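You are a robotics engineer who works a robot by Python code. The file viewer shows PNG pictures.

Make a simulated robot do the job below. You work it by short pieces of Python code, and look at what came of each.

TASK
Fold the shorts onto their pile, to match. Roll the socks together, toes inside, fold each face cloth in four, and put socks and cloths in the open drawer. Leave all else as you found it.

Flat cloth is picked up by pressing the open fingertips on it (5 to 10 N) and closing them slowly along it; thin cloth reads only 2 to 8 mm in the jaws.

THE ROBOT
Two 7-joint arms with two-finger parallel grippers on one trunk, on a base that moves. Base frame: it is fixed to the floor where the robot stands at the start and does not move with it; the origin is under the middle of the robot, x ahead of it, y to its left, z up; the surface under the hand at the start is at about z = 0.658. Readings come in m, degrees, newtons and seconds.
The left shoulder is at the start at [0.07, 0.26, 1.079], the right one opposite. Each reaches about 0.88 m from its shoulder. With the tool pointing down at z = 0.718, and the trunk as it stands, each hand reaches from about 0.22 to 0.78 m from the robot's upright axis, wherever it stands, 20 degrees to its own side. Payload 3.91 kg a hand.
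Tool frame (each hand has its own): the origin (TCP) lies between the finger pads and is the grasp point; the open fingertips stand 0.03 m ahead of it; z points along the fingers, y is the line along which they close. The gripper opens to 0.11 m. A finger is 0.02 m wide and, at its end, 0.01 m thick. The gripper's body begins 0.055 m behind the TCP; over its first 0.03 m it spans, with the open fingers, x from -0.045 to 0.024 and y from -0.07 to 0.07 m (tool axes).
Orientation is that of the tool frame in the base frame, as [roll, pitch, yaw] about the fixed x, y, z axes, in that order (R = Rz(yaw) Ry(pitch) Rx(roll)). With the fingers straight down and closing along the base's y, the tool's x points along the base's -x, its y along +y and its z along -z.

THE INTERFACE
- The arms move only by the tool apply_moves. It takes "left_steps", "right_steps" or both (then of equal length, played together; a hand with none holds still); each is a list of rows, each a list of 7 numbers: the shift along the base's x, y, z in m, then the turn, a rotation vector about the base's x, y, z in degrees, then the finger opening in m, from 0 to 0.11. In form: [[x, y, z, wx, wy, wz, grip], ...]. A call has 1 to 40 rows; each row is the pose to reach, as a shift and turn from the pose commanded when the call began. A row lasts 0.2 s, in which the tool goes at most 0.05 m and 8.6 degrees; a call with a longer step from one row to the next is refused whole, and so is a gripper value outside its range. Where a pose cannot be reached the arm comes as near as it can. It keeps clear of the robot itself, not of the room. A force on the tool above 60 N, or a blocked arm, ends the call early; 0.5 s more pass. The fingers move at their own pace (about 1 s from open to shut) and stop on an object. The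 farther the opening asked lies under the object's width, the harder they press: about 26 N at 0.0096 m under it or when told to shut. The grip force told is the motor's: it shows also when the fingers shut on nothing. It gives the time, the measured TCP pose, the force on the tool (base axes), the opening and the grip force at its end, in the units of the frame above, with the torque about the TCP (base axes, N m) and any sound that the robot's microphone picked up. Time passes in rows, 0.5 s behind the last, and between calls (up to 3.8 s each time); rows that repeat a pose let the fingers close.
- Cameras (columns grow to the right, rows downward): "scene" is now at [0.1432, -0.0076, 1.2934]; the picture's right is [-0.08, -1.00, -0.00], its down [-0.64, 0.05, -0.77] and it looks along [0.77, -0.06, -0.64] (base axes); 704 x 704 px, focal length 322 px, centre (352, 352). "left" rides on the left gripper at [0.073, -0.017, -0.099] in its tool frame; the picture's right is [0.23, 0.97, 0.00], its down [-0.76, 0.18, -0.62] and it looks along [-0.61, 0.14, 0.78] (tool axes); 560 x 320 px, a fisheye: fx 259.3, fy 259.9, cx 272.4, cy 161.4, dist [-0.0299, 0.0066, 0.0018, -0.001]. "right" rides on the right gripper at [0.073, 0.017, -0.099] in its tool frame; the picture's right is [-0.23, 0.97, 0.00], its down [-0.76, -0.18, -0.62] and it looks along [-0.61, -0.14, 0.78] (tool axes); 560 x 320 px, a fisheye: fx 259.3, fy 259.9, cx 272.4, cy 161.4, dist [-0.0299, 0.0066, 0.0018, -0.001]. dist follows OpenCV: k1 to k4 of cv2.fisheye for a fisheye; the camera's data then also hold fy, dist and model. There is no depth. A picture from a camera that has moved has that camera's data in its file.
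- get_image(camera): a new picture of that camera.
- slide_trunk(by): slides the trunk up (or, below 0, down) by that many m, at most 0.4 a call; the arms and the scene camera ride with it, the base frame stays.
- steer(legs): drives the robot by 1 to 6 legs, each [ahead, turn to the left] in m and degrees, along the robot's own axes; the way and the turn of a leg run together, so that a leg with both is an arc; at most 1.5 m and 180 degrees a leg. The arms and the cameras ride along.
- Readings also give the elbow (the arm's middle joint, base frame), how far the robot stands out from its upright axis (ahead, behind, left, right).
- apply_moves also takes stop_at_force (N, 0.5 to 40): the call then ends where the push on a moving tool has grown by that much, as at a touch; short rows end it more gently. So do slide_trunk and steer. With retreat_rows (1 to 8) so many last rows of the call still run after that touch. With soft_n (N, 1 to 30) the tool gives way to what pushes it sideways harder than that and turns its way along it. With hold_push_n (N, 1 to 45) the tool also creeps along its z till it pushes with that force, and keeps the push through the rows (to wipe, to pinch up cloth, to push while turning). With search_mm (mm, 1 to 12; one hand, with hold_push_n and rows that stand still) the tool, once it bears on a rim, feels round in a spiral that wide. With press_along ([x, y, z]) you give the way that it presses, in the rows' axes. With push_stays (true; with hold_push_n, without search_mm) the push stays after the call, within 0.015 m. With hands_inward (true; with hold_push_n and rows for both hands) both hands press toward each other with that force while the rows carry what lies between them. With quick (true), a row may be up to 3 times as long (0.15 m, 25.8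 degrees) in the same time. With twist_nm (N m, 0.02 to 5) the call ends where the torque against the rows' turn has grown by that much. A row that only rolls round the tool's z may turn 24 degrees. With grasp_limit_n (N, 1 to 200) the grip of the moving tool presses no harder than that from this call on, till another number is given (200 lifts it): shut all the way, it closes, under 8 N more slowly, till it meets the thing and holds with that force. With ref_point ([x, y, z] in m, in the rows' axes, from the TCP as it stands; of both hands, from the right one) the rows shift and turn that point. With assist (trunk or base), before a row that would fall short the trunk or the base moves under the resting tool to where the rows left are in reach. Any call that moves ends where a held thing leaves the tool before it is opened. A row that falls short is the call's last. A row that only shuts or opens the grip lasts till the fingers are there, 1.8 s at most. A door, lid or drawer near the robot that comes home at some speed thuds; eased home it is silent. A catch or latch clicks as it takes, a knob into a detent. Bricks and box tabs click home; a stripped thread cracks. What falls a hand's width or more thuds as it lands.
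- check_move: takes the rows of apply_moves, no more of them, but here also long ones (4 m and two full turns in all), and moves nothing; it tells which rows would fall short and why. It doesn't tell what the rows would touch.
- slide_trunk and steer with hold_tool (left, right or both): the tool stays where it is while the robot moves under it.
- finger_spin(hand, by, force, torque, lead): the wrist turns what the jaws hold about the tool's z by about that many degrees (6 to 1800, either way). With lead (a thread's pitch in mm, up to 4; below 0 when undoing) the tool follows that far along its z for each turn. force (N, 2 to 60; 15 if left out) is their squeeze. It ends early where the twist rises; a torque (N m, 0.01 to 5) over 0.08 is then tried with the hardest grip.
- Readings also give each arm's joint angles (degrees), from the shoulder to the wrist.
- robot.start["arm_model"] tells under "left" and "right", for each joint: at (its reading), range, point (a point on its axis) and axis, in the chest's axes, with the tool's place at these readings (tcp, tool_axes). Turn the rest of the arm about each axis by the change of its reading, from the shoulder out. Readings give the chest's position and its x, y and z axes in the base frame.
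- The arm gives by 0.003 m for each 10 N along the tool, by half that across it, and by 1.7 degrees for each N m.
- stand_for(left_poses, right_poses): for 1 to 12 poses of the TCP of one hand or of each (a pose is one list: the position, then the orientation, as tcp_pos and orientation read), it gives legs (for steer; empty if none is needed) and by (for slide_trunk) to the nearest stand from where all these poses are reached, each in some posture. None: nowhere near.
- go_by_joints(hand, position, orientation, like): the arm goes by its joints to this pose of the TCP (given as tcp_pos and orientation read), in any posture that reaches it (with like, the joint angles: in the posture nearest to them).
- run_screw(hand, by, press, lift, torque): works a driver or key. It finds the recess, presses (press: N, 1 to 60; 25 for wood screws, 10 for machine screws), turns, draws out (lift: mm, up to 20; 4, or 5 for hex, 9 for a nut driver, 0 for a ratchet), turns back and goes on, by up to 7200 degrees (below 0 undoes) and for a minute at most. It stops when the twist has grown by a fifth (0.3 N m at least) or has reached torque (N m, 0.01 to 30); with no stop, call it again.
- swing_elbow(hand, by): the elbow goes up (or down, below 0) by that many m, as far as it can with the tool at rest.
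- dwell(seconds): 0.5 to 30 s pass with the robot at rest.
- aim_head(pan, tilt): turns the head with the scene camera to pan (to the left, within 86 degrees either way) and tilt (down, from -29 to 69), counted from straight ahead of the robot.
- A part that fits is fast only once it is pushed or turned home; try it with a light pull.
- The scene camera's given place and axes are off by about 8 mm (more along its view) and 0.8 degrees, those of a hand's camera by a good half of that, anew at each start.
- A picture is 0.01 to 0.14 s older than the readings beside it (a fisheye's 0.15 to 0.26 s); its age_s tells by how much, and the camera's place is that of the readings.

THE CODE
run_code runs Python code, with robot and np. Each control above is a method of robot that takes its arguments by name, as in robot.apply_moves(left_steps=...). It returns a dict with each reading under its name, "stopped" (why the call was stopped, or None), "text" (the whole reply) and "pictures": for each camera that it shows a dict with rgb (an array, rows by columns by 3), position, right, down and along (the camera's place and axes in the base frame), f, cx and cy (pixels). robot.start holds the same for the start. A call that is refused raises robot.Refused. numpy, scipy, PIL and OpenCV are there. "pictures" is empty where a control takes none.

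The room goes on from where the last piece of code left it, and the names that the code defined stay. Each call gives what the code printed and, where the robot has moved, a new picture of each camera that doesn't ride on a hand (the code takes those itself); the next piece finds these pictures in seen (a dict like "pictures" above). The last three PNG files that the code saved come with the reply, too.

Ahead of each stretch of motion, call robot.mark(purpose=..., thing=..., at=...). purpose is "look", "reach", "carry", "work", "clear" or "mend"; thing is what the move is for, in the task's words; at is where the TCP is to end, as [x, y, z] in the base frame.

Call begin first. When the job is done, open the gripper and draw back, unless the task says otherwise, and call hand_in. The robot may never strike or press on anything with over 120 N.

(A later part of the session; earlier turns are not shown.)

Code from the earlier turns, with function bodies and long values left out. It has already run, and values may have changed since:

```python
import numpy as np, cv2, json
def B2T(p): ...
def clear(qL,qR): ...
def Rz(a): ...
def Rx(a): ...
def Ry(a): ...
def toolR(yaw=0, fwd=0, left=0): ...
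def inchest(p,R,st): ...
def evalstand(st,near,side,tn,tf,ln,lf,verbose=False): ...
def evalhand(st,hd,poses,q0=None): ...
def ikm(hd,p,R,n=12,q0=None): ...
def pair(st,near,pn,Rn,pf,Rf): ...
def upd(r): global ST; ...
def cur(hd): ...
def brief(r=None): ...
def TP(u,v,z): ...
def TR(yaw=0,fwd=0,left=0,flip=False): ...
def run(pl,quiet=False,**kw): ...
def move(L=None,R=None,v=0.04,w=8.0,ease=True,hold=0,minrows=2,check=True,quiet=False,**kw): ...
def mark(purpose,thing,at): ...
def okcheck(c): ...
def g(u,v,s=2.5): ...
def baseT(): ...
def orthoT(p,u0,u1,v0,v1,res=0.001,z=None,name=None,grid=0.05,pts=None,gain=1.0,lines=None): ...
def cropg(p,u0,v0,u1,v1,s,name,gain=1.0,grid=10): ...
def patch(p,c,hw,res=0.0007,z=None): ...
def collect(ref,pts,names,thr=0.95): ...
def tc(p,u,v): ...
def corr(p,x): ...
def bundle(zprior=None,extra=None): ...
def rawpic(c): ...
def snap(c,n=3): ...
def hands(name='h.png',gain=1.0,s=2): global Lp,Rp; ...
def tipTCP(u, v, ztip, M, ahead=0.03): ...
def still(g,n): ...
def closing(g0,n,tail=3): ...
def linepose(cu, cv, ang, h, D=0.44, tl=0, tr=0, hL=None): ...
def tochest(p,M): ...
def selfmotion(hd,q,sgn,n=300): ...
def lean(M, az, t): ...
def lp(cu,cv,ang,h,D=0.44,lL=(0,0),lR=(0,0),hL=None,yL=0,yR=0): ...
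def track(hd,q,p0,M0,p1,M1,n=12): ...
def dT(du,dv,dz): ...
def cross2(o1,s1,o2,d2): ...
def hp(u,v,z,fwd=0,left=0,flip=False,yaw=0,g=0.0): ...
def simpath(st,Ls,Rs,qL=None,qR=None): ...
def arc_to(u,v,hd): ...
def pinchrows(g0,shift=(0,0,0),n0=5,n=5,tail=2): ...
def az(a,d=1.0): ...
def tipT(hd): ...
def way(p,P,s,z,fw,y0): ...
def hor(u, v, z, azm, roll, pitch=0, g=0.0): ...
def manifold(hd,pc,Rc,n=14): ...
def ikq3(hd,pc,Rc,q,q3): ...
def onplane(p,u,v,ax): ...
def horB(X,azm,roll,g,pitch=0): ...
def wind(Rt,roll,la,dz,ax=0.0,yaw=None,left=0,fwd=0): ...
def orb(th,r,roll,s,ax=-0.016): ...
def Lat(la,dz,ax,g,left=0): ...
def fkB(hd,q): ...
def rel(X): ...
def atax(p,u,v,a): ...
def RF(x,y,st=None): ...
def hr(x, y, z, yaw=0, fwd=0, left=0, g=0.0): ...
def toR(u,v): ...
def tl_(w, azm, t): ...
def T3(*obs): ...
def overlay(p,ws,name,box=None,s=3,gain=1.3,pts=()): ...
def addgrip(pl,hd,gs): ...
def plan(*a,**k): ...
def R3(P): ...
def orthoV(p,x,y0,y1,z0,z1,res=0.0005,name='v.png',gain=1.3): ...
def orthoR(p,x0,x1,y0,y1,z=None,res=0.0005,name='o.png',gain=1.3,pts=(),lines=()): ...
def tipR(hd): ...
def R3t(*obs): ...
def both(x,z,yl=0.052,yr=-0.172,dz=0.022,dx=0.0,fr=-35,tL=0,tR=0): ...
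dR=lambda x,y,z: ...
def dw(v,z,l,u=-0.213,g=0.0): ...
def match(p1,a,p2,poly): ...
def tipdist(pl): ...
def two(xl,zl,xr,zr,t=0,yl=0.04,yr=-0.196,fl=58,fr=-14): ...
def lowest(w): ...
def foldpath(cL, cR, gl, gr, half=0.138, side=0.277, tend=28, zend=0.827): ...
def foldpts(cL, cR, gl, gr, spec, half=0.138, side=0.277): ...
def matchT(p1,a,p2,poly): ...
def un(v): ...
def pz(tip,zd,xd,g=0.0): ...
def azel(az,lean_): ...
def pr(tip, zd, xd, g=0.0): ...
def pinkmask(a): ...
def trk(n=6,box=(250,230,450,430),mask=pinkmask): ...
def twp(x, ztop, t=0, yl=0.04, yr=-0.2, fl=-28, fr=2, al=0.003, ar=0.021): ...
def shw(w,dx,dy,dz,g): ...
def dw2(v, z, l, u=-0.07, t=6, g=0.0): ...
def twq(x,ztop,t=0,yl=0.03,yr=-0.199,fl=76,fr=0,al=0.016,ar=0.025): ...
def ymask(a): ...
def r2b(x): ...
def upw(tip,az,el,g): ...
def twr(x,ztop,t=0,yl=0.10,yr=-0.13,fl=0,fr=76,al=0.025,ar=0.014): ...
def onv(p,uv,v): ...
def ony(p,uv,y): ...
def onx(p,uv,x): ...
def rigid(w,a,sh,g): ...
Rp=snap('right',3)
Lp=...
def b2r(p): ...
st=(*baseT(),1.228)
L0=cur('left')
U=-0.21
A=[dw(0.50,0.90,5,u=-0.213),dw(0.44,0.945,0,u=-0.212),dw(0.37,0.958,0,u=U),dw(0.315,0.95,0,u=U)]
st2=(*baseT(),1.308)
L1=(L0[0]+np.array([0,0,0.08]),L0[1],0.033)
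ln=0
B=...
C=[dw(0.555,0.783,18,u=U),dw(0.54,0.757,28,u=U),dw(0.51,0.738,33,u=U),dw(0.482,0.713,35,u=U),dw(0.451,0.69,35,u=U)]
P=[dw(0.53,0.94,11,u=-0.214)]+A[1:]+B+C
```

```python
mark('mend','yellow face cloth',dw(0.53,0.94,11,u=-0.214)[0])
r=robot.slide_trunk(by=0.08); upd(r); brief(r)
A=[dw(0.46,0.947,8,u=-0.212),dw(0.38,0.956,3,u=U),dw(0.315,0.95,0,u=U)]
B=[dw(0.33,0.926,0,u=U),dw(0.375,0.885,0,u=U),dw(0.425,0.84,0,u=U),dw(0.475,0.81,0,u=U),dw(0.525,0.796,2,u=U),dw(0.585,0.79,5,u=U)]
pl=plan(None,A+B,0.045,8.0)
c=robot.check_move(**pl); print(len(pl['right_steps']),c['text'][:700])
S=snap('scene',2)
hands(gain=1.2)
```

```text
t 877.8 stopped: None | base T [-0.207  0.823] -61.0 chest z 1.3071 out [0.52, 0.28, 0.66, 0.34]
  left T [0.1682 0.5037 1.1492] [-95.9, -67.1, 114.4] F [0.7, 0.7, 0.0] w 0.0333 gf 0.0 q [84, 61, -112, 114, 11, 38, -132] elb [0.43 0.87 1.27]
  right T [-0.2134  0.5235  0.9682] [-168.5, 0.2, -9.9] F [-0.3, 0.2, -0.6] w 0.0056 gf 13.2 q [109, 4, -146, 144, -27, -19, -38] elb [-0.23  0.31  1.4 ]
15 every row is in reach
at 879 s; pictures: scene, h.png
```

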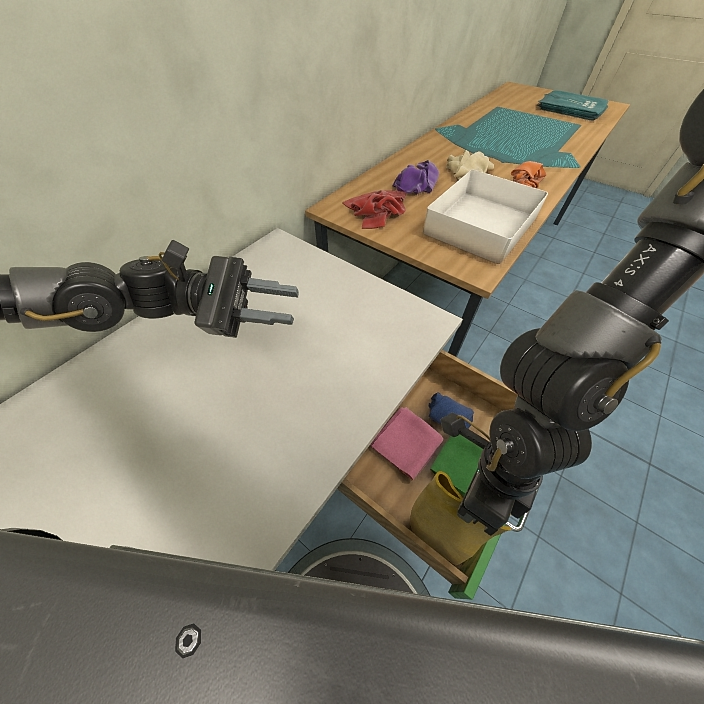

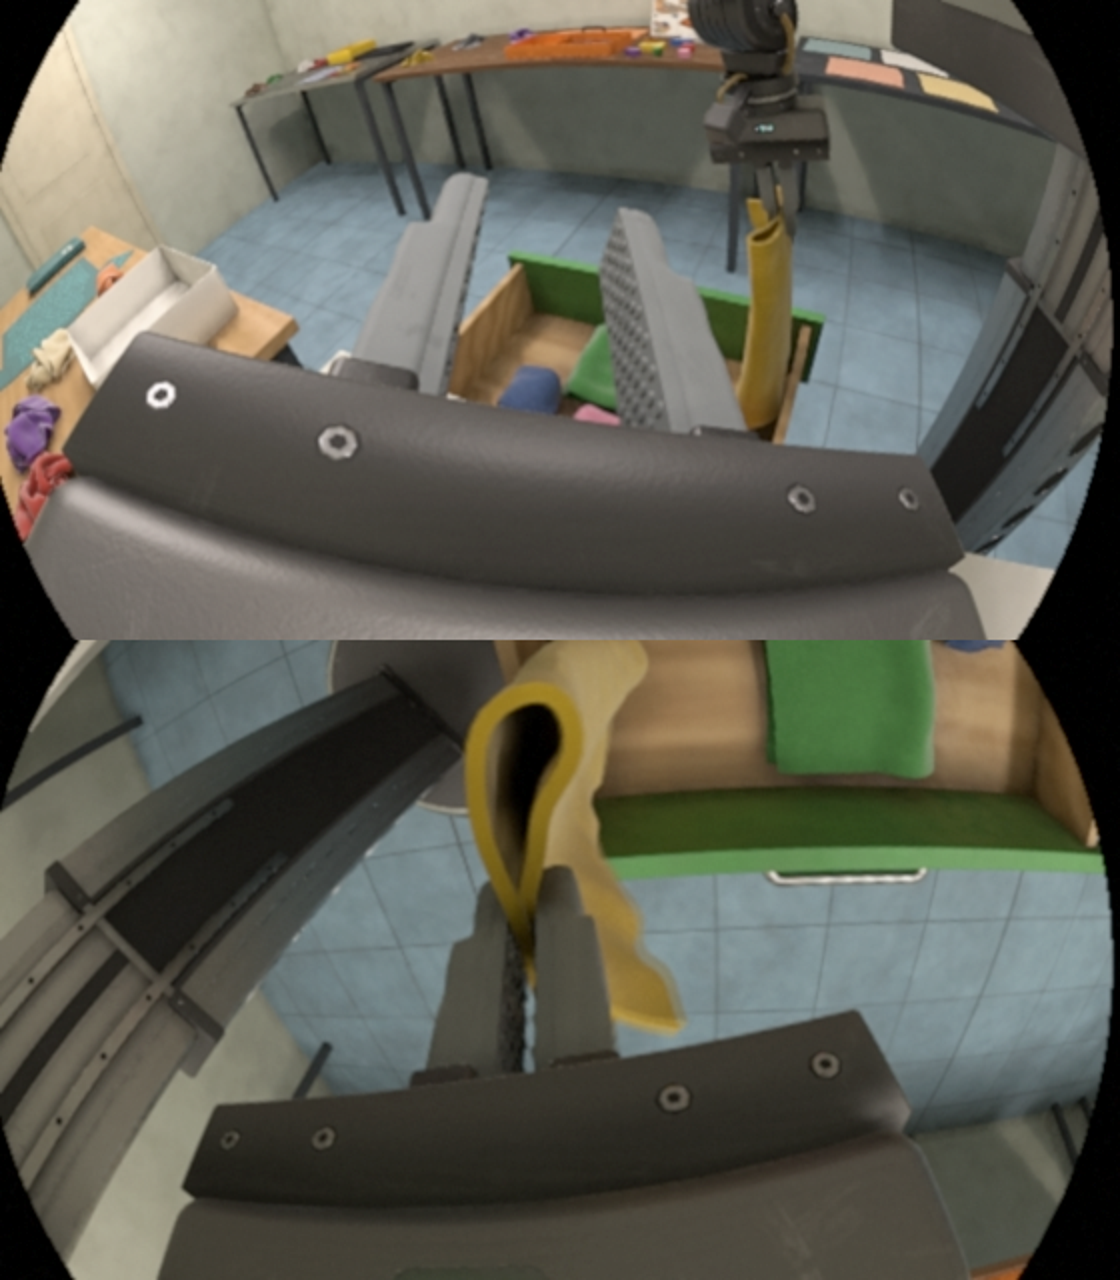

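```python
mark('mend','yellow face cloth',A[-1][0])
r=move(R=A,v=0.02,w=4.0)
S=snap('scene',1)
cropg(S,410,330,610,560,4,'c.png',gain=1.5)
```

```text
t 881.5 stopped: None | base T [-0.207  0.823] -61.0 chest z 1.3081 out [0.52, 0.28, 0.66, 0.53]
  left T [0.1676 0.5039 1.1502] [-95.9, -67.1, 114.4] F [0.7, 0.8, 0.3] w 0.0333 gf 0.1 q [84, 61, -112, 114, 11, 38, -132] elb [0.43 0.87 1.28]
  right T [-0.2109  0.3147  0.9803] [180.0, -0.2, -10.0] F [-0.1, 0.5, -0.5] w 0.0056 gf 14.4 q [103, 34, -125, 120, -61, -4, -69] elb [-0.41  0.26  1.36]
  > right joints allow a turn about the tool's z of: [240.0, -100.0]
at 882 s; pictures: scene, c.png
```

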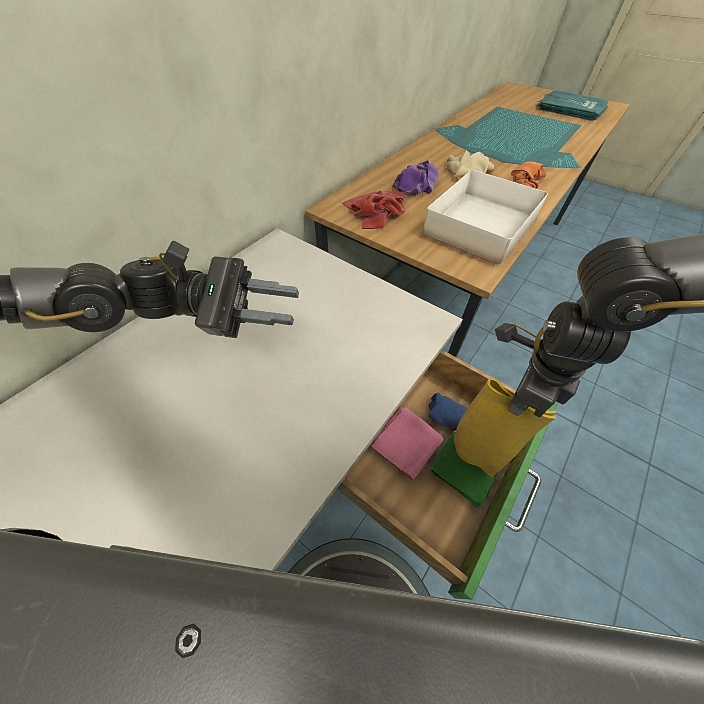

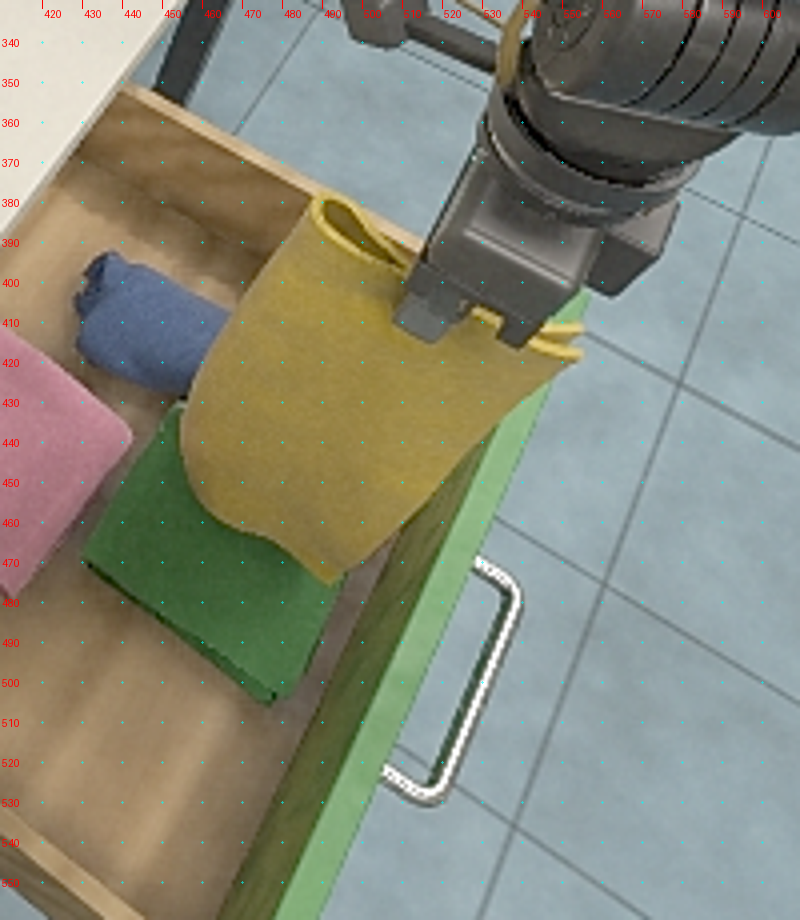

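```python
B=[dw(0.335,0.927,0,u=U),dw(0.385,0.893,0,u=U),dw(0.435,0.85,0,u=U),dw(0.48,0.815,0,u=U),dw(0.53,0.797,2,u=U)]
mark('work','yellow face cloth',B[-1][0])
r=move(R=B,v=0.016,w=4.0)
S=snap('scene',2)
hands(gain=1.2)
orthoT(Rp,-0.32,-0.10,0.26,0.58,res=0.0004,z=0.68,name='o.png',gain=1.2,grid=0.02)
```

```text
t 886.0 stopped: None | base T [-0.207  0.823] -61.0 chest z 1.3065 out [0.52, 0.28, 0.66, 0.39]
  left T [0.168  0.5041 1.1502] [-95.9, -67.1, 114.3] F [1.0, 0.7, 0.1] w 0.0333 gf 0.1 q [85, 62, -112, 114, 10, 38, -132] elb [0.43 0.87 1.27]
  right T [-0.2093  0.5294  0.8276] [-178.4, 0.1, -9.9] F [-0.3, 0.1, -0.4] w 0.0056 gf 13.3 q [72, 11, -128, 127, -64, -38, -38] elb [-0.27  0.3   1.17]
  > right joints allow a turn about the tool's z of: [210.0, -130.0]
at 886 s; pictures: scene, h.png, o.png
```

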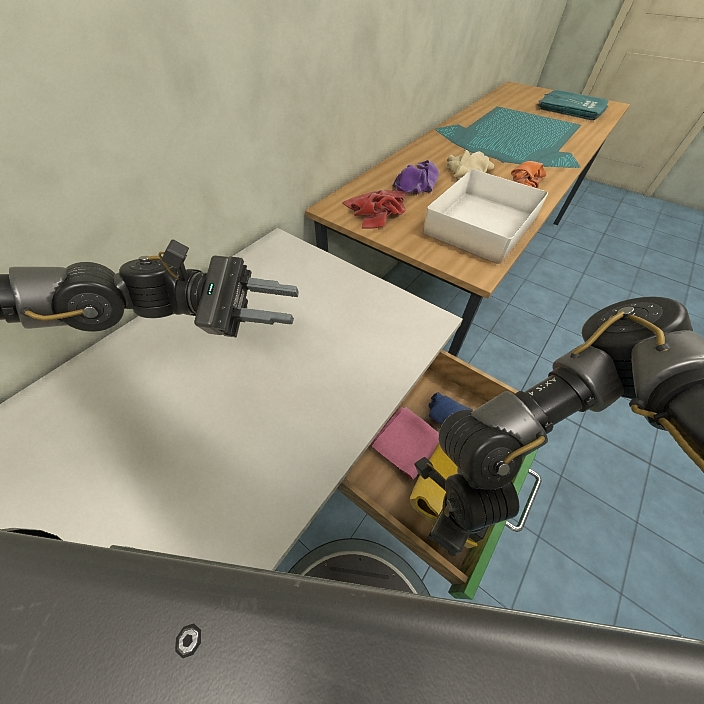

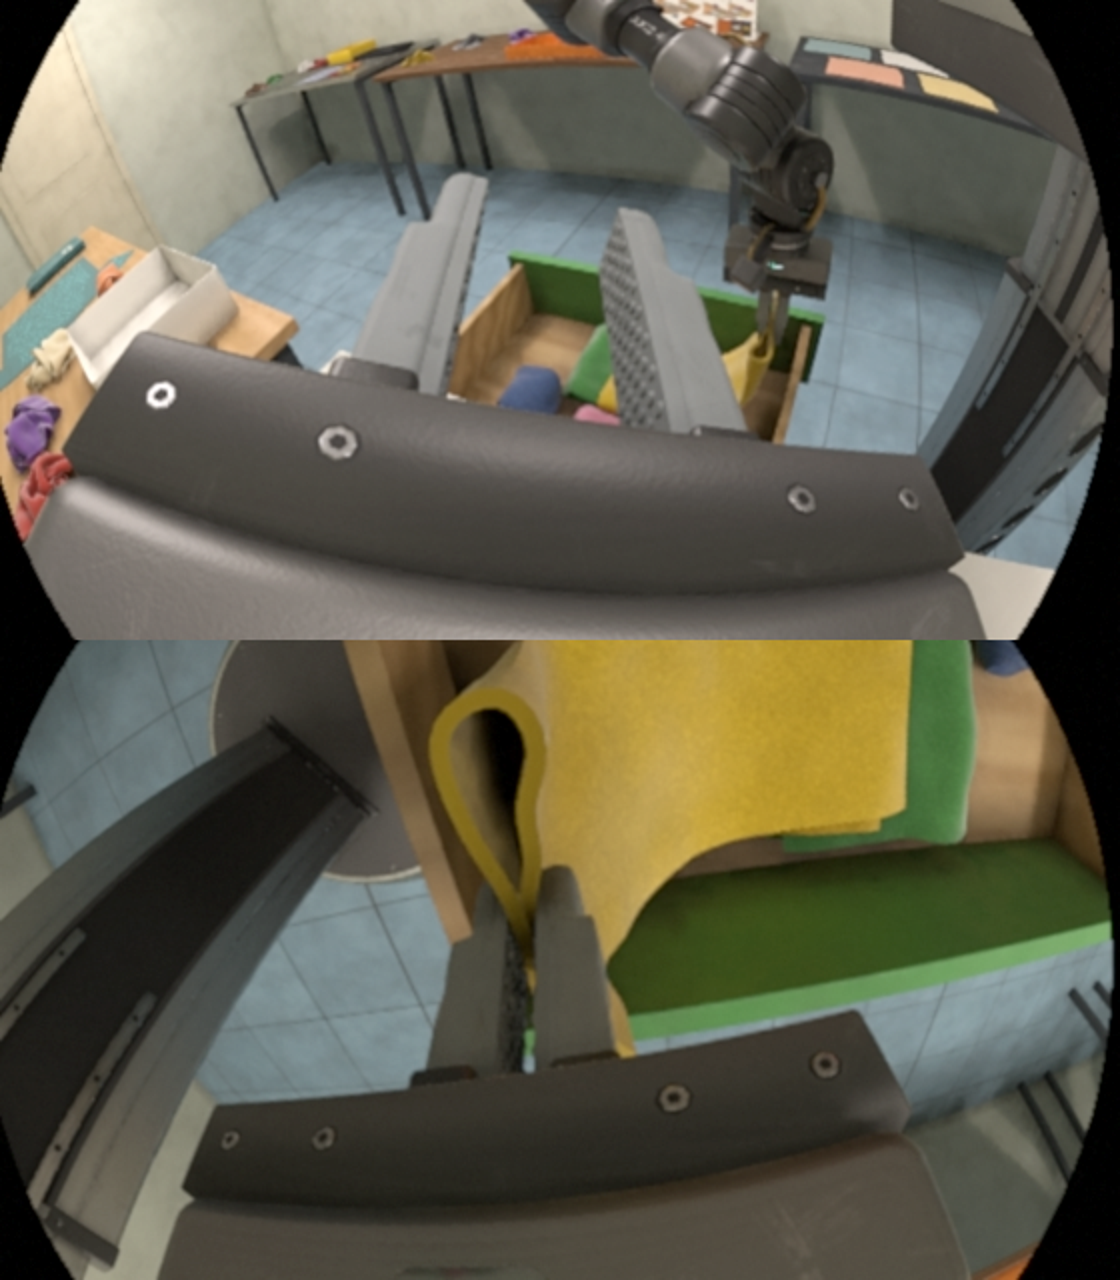

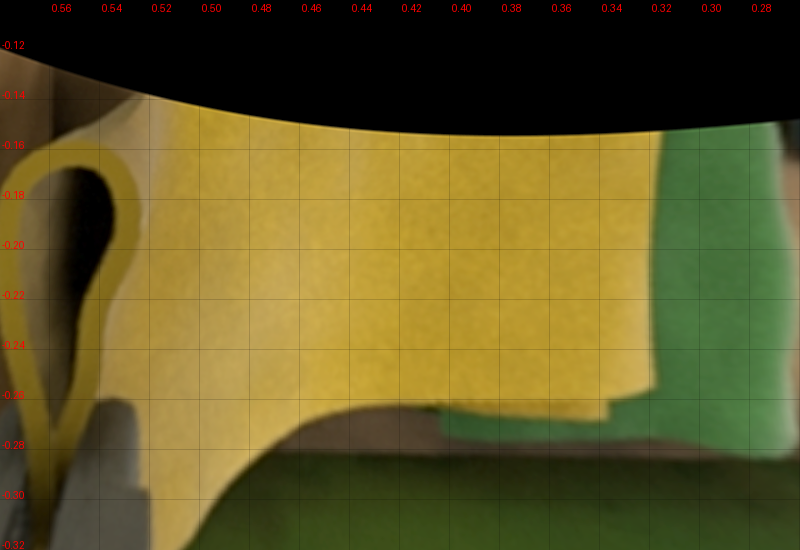

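```python
B=[dw(0.575,0.797,10,u=U),dw(0.62,0.80,24,u=U)]
pl=plan(None,B,0.045,8.0)
c=robot.check_move(**pl); print(len(pl['right_steps']),c['text'][:700])
mark('work','yellow face cloth',B[0][0])
r=move(R=B[:1],v=0.012,w=4.0)
S=snap('scene',2)
hands(gain=1.2)
orthoT(Rp,-0.32,-0.10,0.26,0.58,res=0.0004,z=0.68,name='o.png',gain=1.2,grid=0.02)
```

```text
5 every row is in reach
t 887.8 stopped: None | base T [-0.207  0.823] -61.0 chest z 1.307 out [0.52, 0.28, 0.66, 0.4]
  left T [0.1681 0.5041 1.1502] [-95.9, -67.1, 114.3] F [0.8, 0.9, 0.1] w 0.0333 gf 0.1 q [84, 61, -112, 114, 10, 38, -132] elb [0.43 0.87 1.28]
  right T [-0.2101  0.5694  0.8263] [-169.5, -0.1, -10.0] F [0.0, 0.3, -0.3] w 0.0056 gf 13.5 q [69, 14, -126, 127, -58, -34, -44] elb [-0.29  0.3   1.16]
  > right joints allow a turn about the tool's z of: [210.0, -130.0]
at 888 s; pictures: scene, h.png, o.png
```

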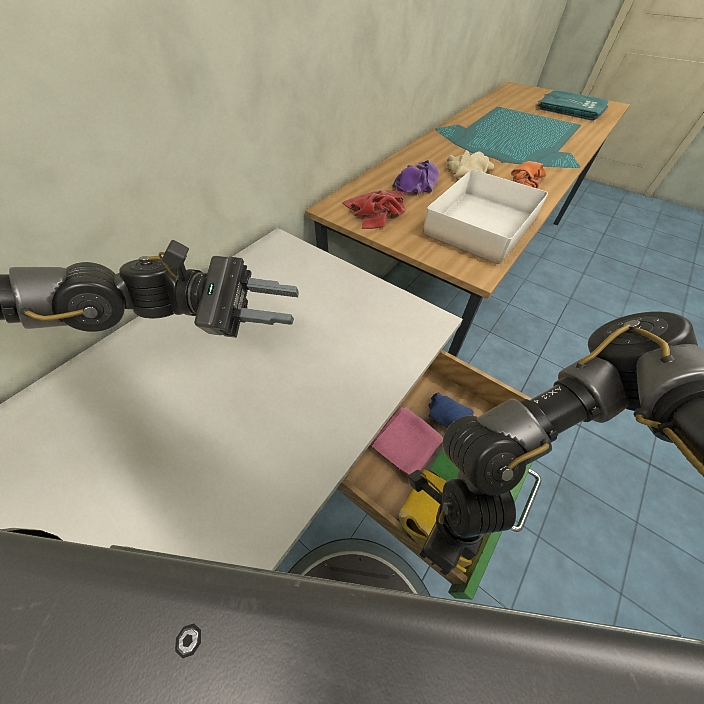

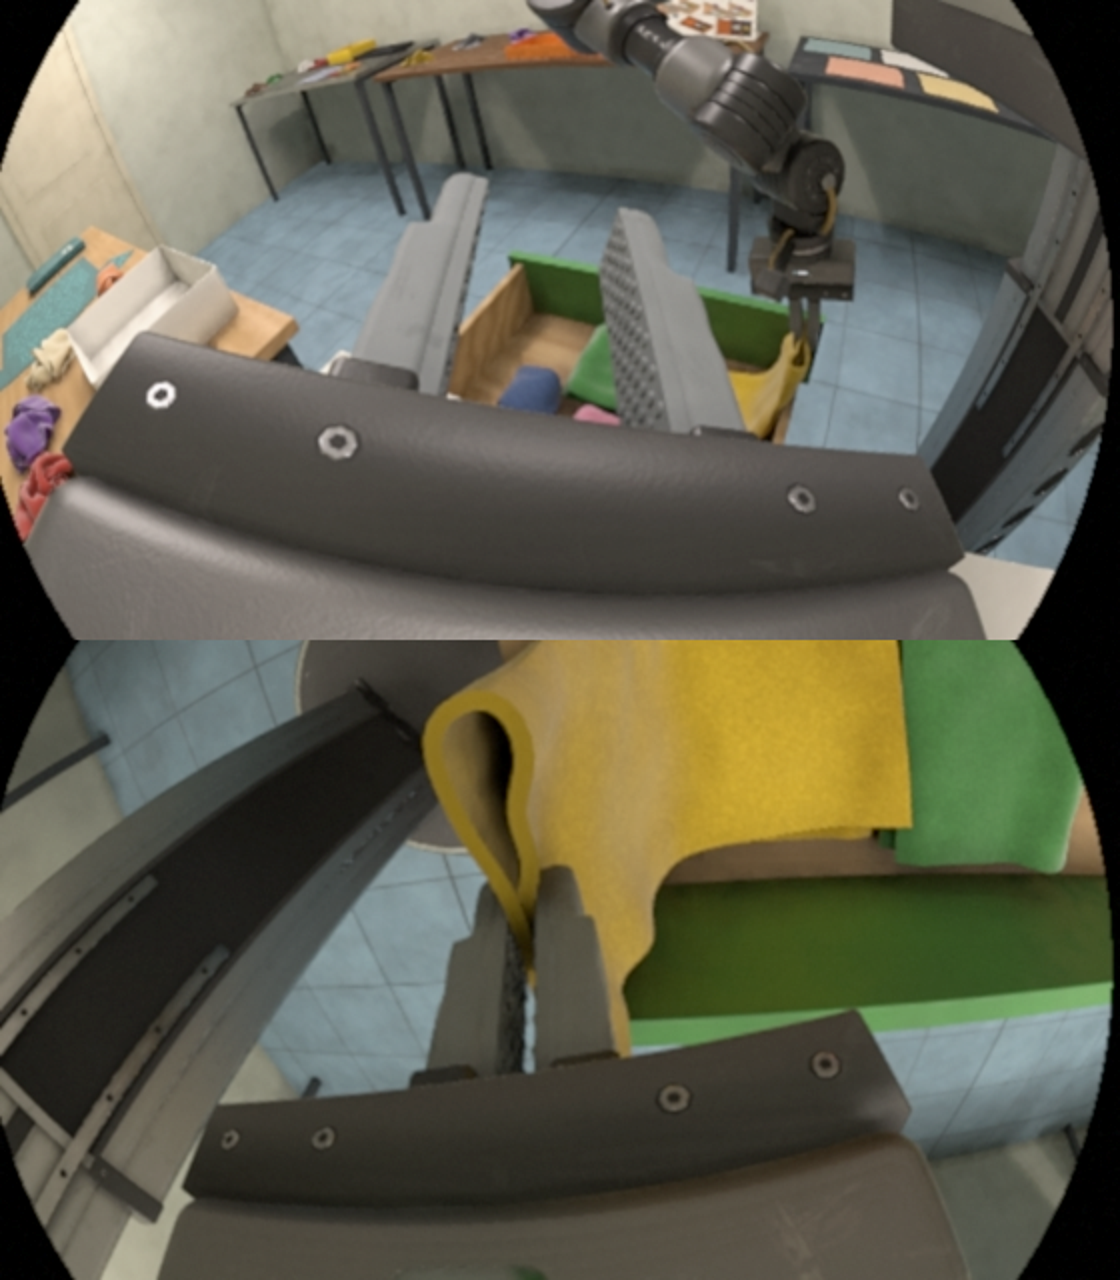

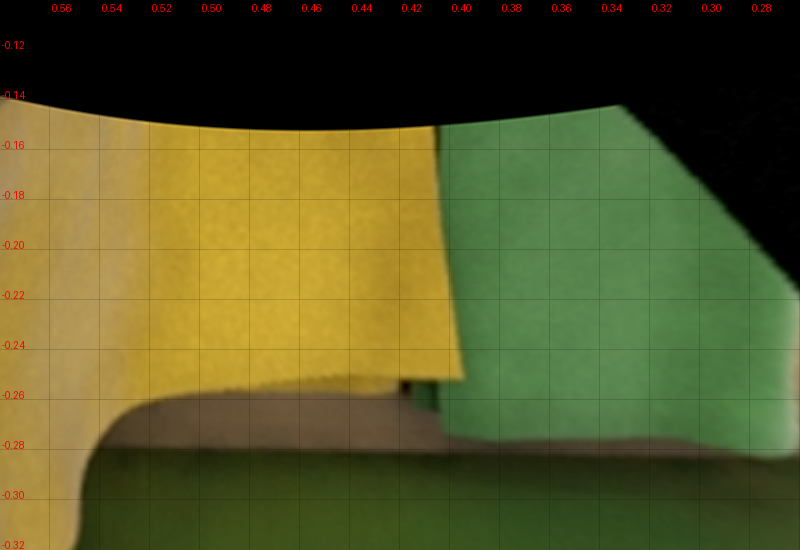

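```python
B=[dw(0.595,0.80,12,u=U)]
mark('work','yellow face cloth',B[0][0])
r=move(R=B,v=0.007,w=4.0)
S=snap('scene',2)
hands(gain=1.2)
orthoT(Rp,-0.32,-0.10,0.34,0.58,res=0.0003,z=0.666,name='o.png',gain=1.2,grid=0.02)
```

```text
t 889.6 stopped: None | base T [-0.207  0.823] -61.0 chest z 1.307 out [0.52, 0.28, 0.66, 0.39]
  left T [0.1678 0.5039 1.1503] [-95.9, -67.1, 114.4] F [0.8, 0.6, 0.1] w 0.0333 gf 0.1 q [84, 61, -112, 114, 10, 38, -132] elb [0.43 0.87 1.28]
  right T [-0.2101  0.5889  0.8295] [-168.4, 0.0, -10.0] F [-0.2, 0.1, -0.6] w 0.0056 gf 13.9 q [68, 11, -126, 129, -59, -35, -41] elb [-0.27  0.31  1.15]
  > right joints allow a turn about the tool's z of: [210.0, -130.0]
at 890 s; pictures: scene, h.png, o.png
```

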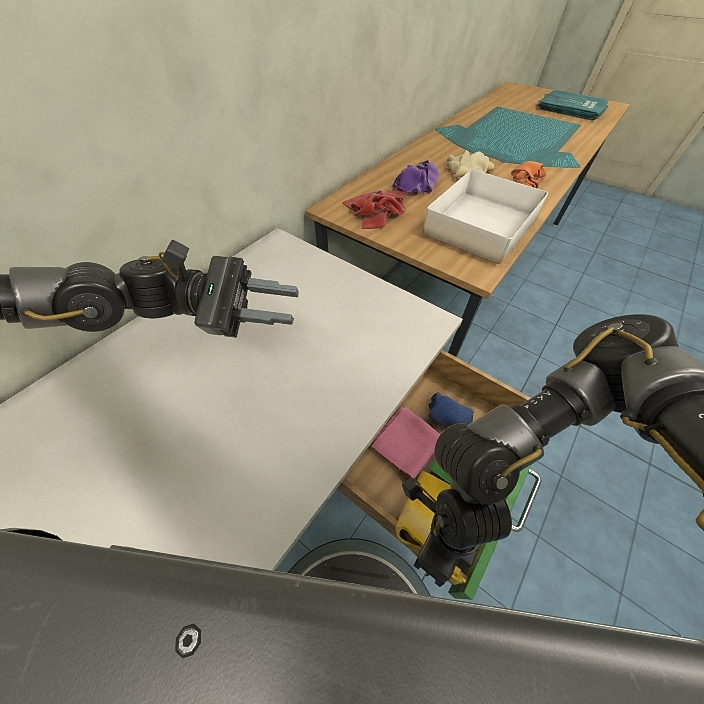

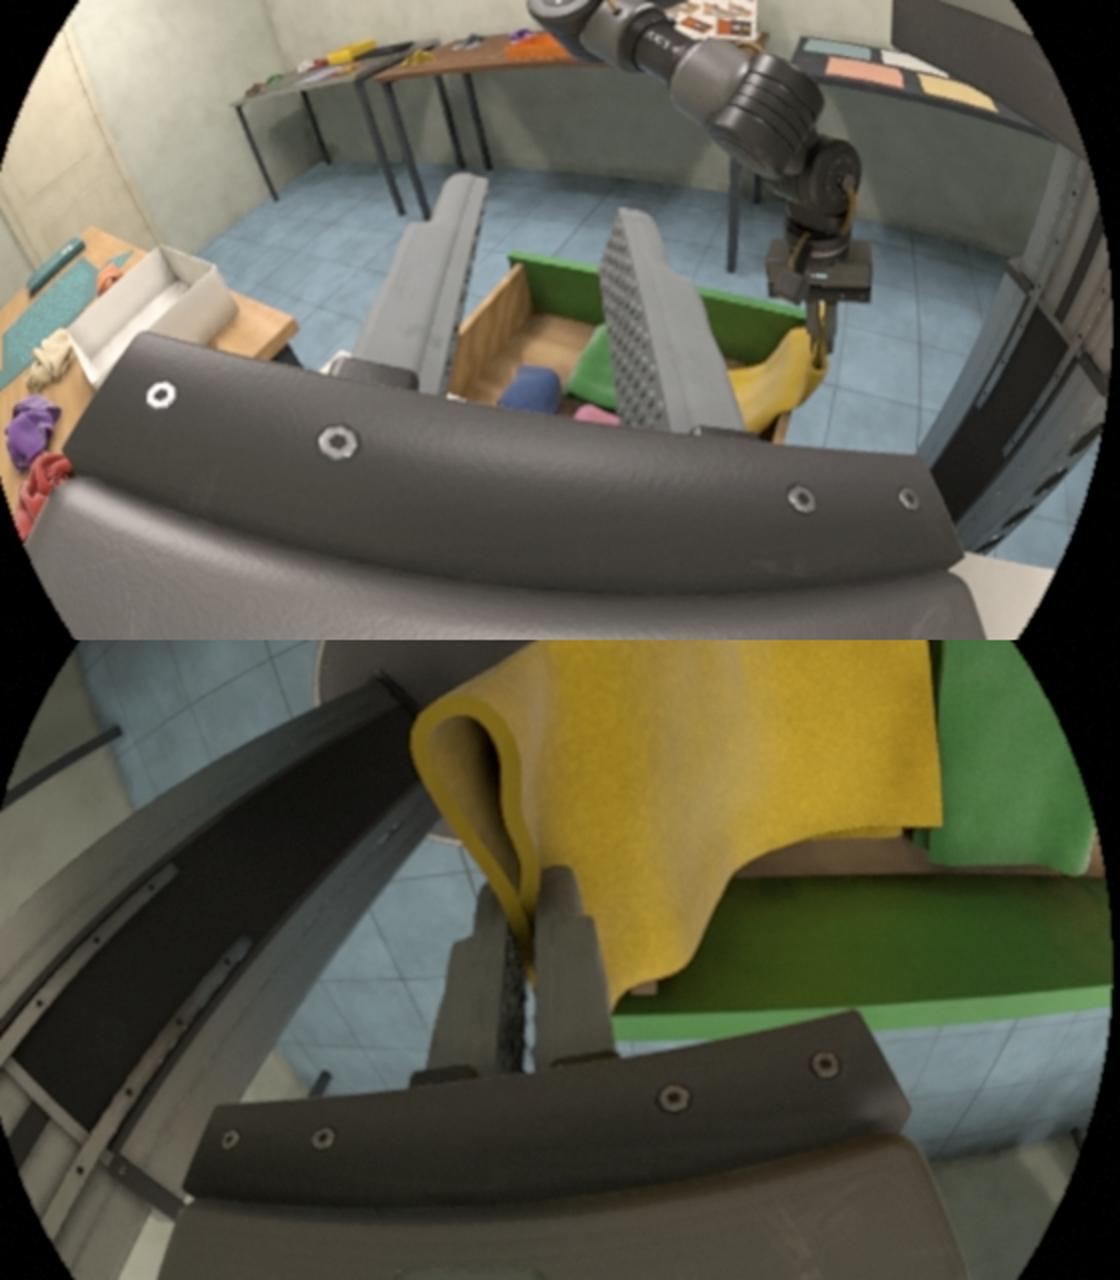

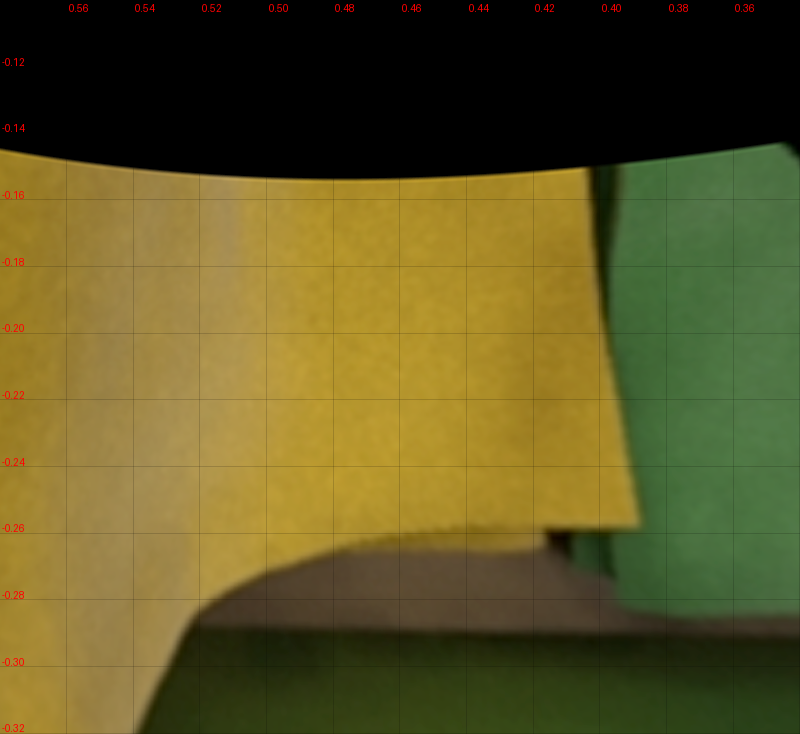

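```python
B=[dw(0.613,0.803,14,u=U)]
pl=plan(None,B,0.006,4.0)
c=robot.check_move(**pl); print(len(pl['right_steps']),c['text'][:300])
mark('work','yellow face cloth',B[0][0])
if 'every row' in c['text']:
    r=run(pl)
S=snap('scene',2)
hands(gain=1.2)
orthoT(Rp,-0.32,-0.10,0.34,0.58,res=0.0003,z=0.666,name='o.png',gain=1.2,grid=0.02)
```

```text
5 every row is in reach
t 890.9 stopped: None | base T [-0.207  0.823] -61.0 chest z 1.307 out [0.52, 0.28, 0.66, 0.39]
  left T [0.1678 0.5041 1.1502] [-95.9, -67.1, 114.3] F [1.0, 0.8, 0.1] w 0.0333 gf 0.1 q [84, 61, -112, 114, 10, 38, -132] elb [0.43 0.87 1.28]
  right T [-0.21    0.6053  0.8318] [-165.8, 0.2, -9.8] F [-0.2, 0.3, -0.3] w 0.0056 gf 13.6 q [67, 11, -125, 129, -58, -34, -41] elb [-0.27  0.32  1.14]
  > right joints allow a turn about the tool's z of: [210.0, -130.0]
at 891 s; pictures: scene, h.png, o.png
```

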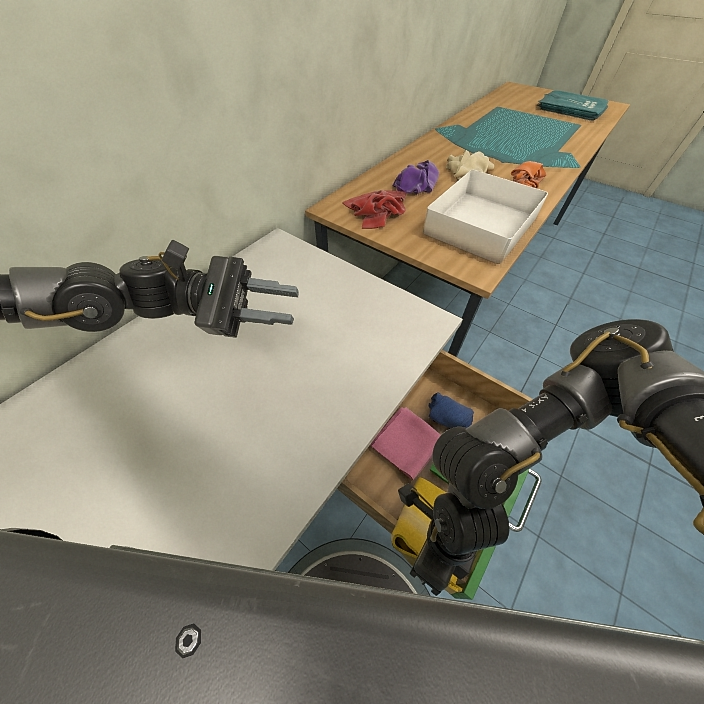

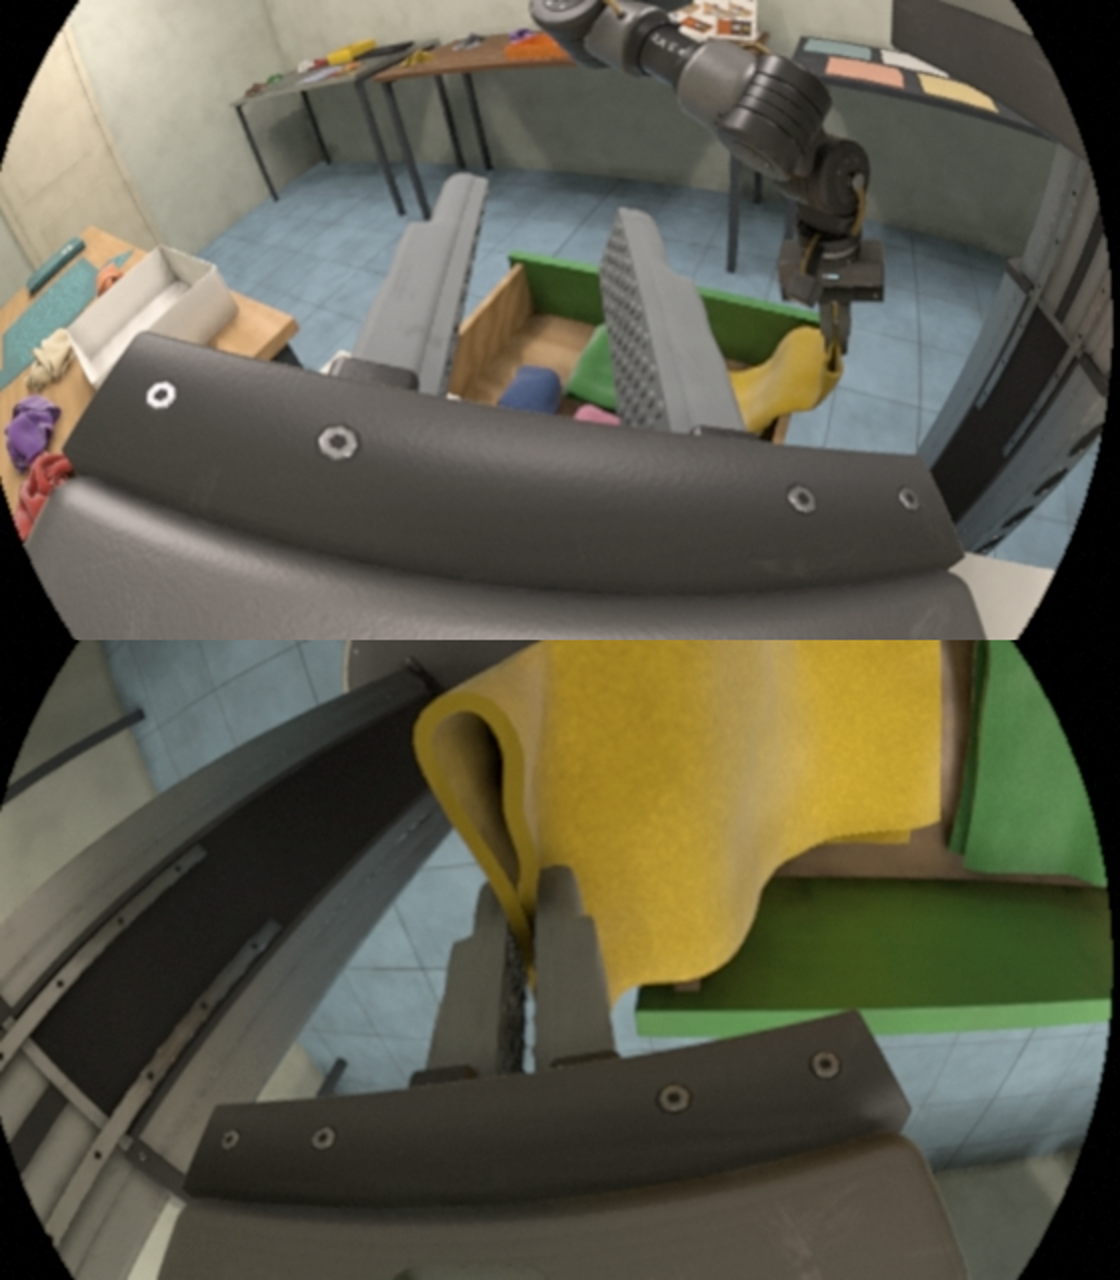

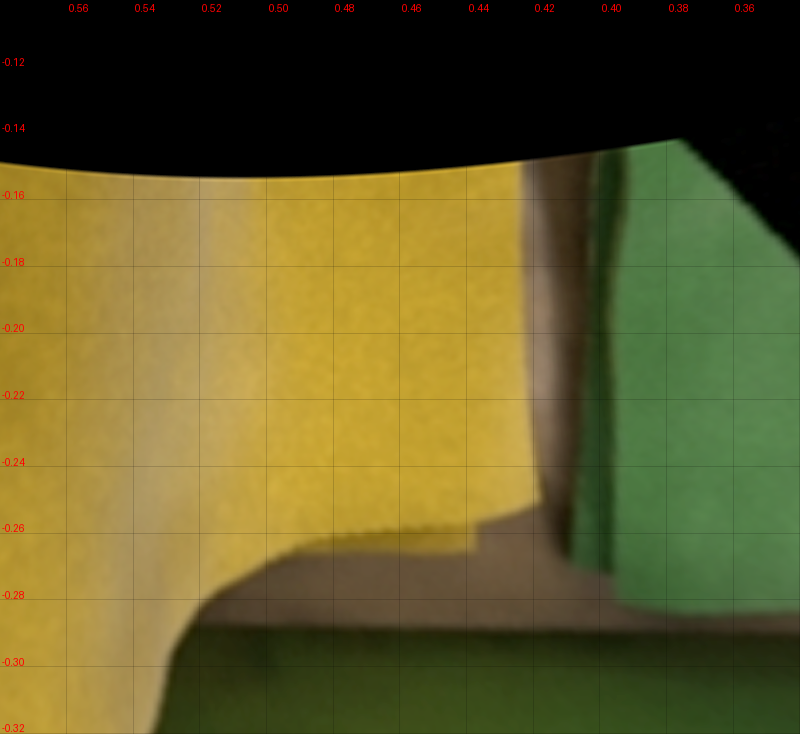

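```python
U=-0.206
C=[dw(0.59,0.807,16,u=-0.209),dw(0.565,0.805,19,u=-0.208),dw(0.54,0.795,24,u=-0.207),dw(0.515,0.772,30,u=U),dw(0.49,0.742,35,u=-0.205),dw(0.474,0.716,37,u=-0.204),dw(0.463,0.70,38,u=-0.204)]
print(lowest(C[-1]))
mark('work','yellow face cloth',C[-1][0])
r=move(R=C,v=0.012,w=4.0)
S=snap('scene',3)
hands(gain=1.3)
orthoT(S,-0.32,-0.06,0.32,0.60,res=0.0003,z=0.672,name='o.png',gain=1.5,grid=0.02)
```

```text
(array([ 0.422, -0.203,  0.724]), np.float64(0.724))
t 895.3 stopped: None | base T [-0.207  0.823] -61.0 chest z 1.3075 out [0.52, 0.28, 0.66, 0.47]
  left T [0.1679 0.504  1.1502] [-95.9, -67.1, 114.4] F [0.9, 0.8, 0.1] w 0.0333 gf 0.1 q [84, 61, -112, 114, 11, 38, -132] elb [0.43 0.87 1.28]
  right T [-0.2035  0.445   0.7241] [-142.1, -0.3, -9.9] F [-0.3, 0.4, 0.0] w 0.0056 gf 13.3 q [62, 23, -125, 77, -44, 22, -96] elb [-0.35  0.3   1.13]
  > right joints allow a turn about the tool's z of: [290.0, -90.0]
at 895 s; pictures: scene, h.png, o.png
```

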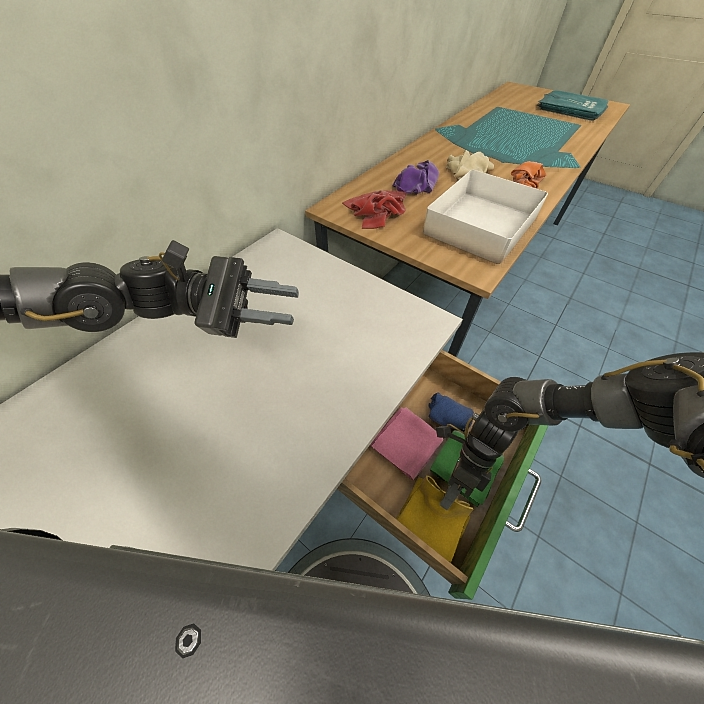

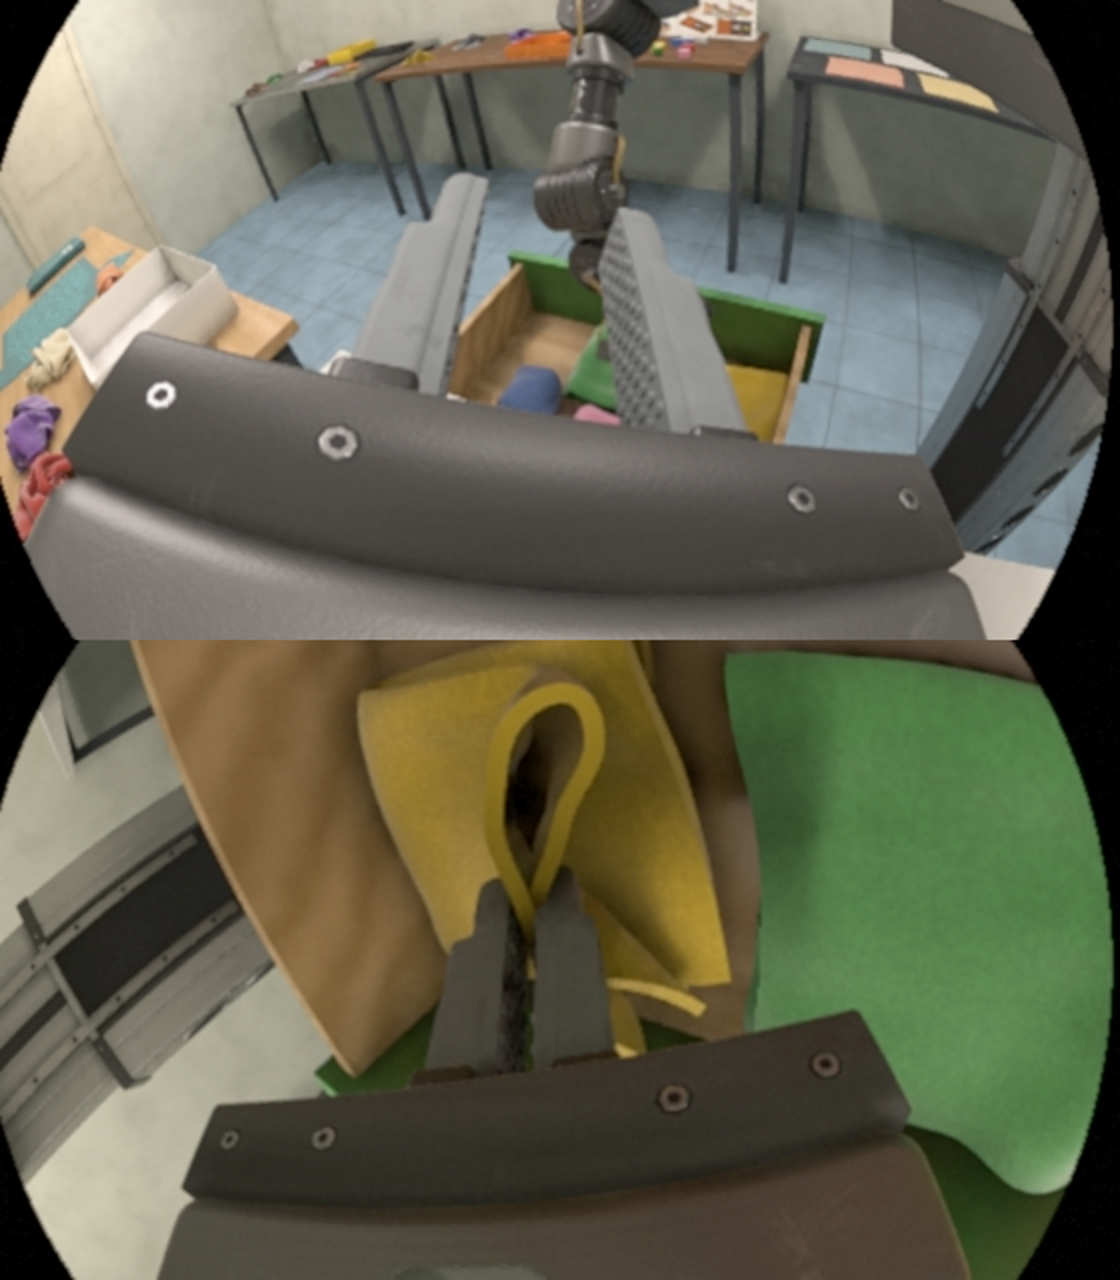

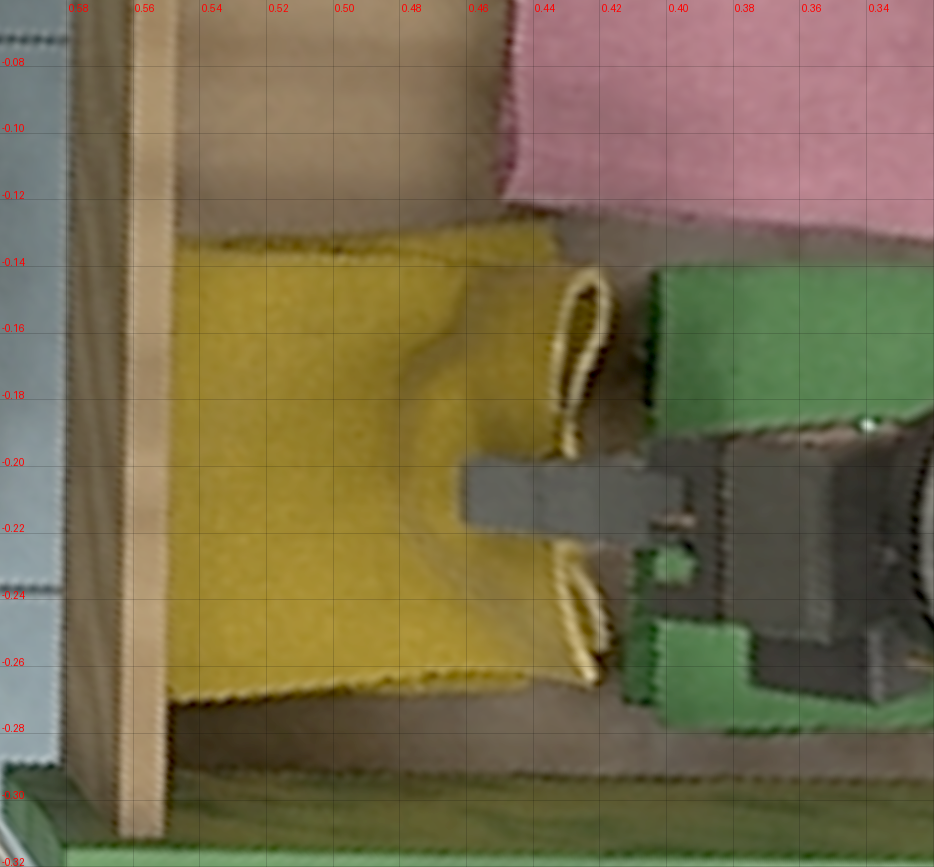

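```python
w=dw(0.457,0.688,38,u=-0.202)
print(lowest(w))
mark('work','yellow face cloth',w[0])
r=move(R=[w],v=0.008,w=4.0)
S=snap('scene',3)
hands(gain=1.4)
orthoT(S,-0.32,-0.06,0.32,0.60,res=0.0003,z=0.68,name='o.png',gain=1.5,grid=0.02)
```

```text
(array([ 0.428, -0.204,  0.712]), np.float64(0.712))
t 896.6 stopped: None | base T [-0.207  0.823] -61.0 chest z 1.3075 out [0.52, 0.28, 0.66, 0.46]
  left T [0.1677 0.504  1.1503] [-95.9, -67.1, 114.4] F [1.0, 0.7, 0.2] w 0.0333 gf 0.1 q [84, 61, -112, 114, 11, 38, -132] elb [0.43 0.87 1.28]
  right T [-0.2024  0.4379  0.711 ] [-141.9, 0.0, -9.9] F [-0.2, 0.3, -0.2] w 0.0056 gf 13.4 q [61, 21, -126, 72, -44, 25, -97] elb [-0.34  0.31  1.12]
  > right joints allow a turn about the tool's z of: [290.0, -90.0]
at 897 s; pictures: scene, h.png, o.png
```

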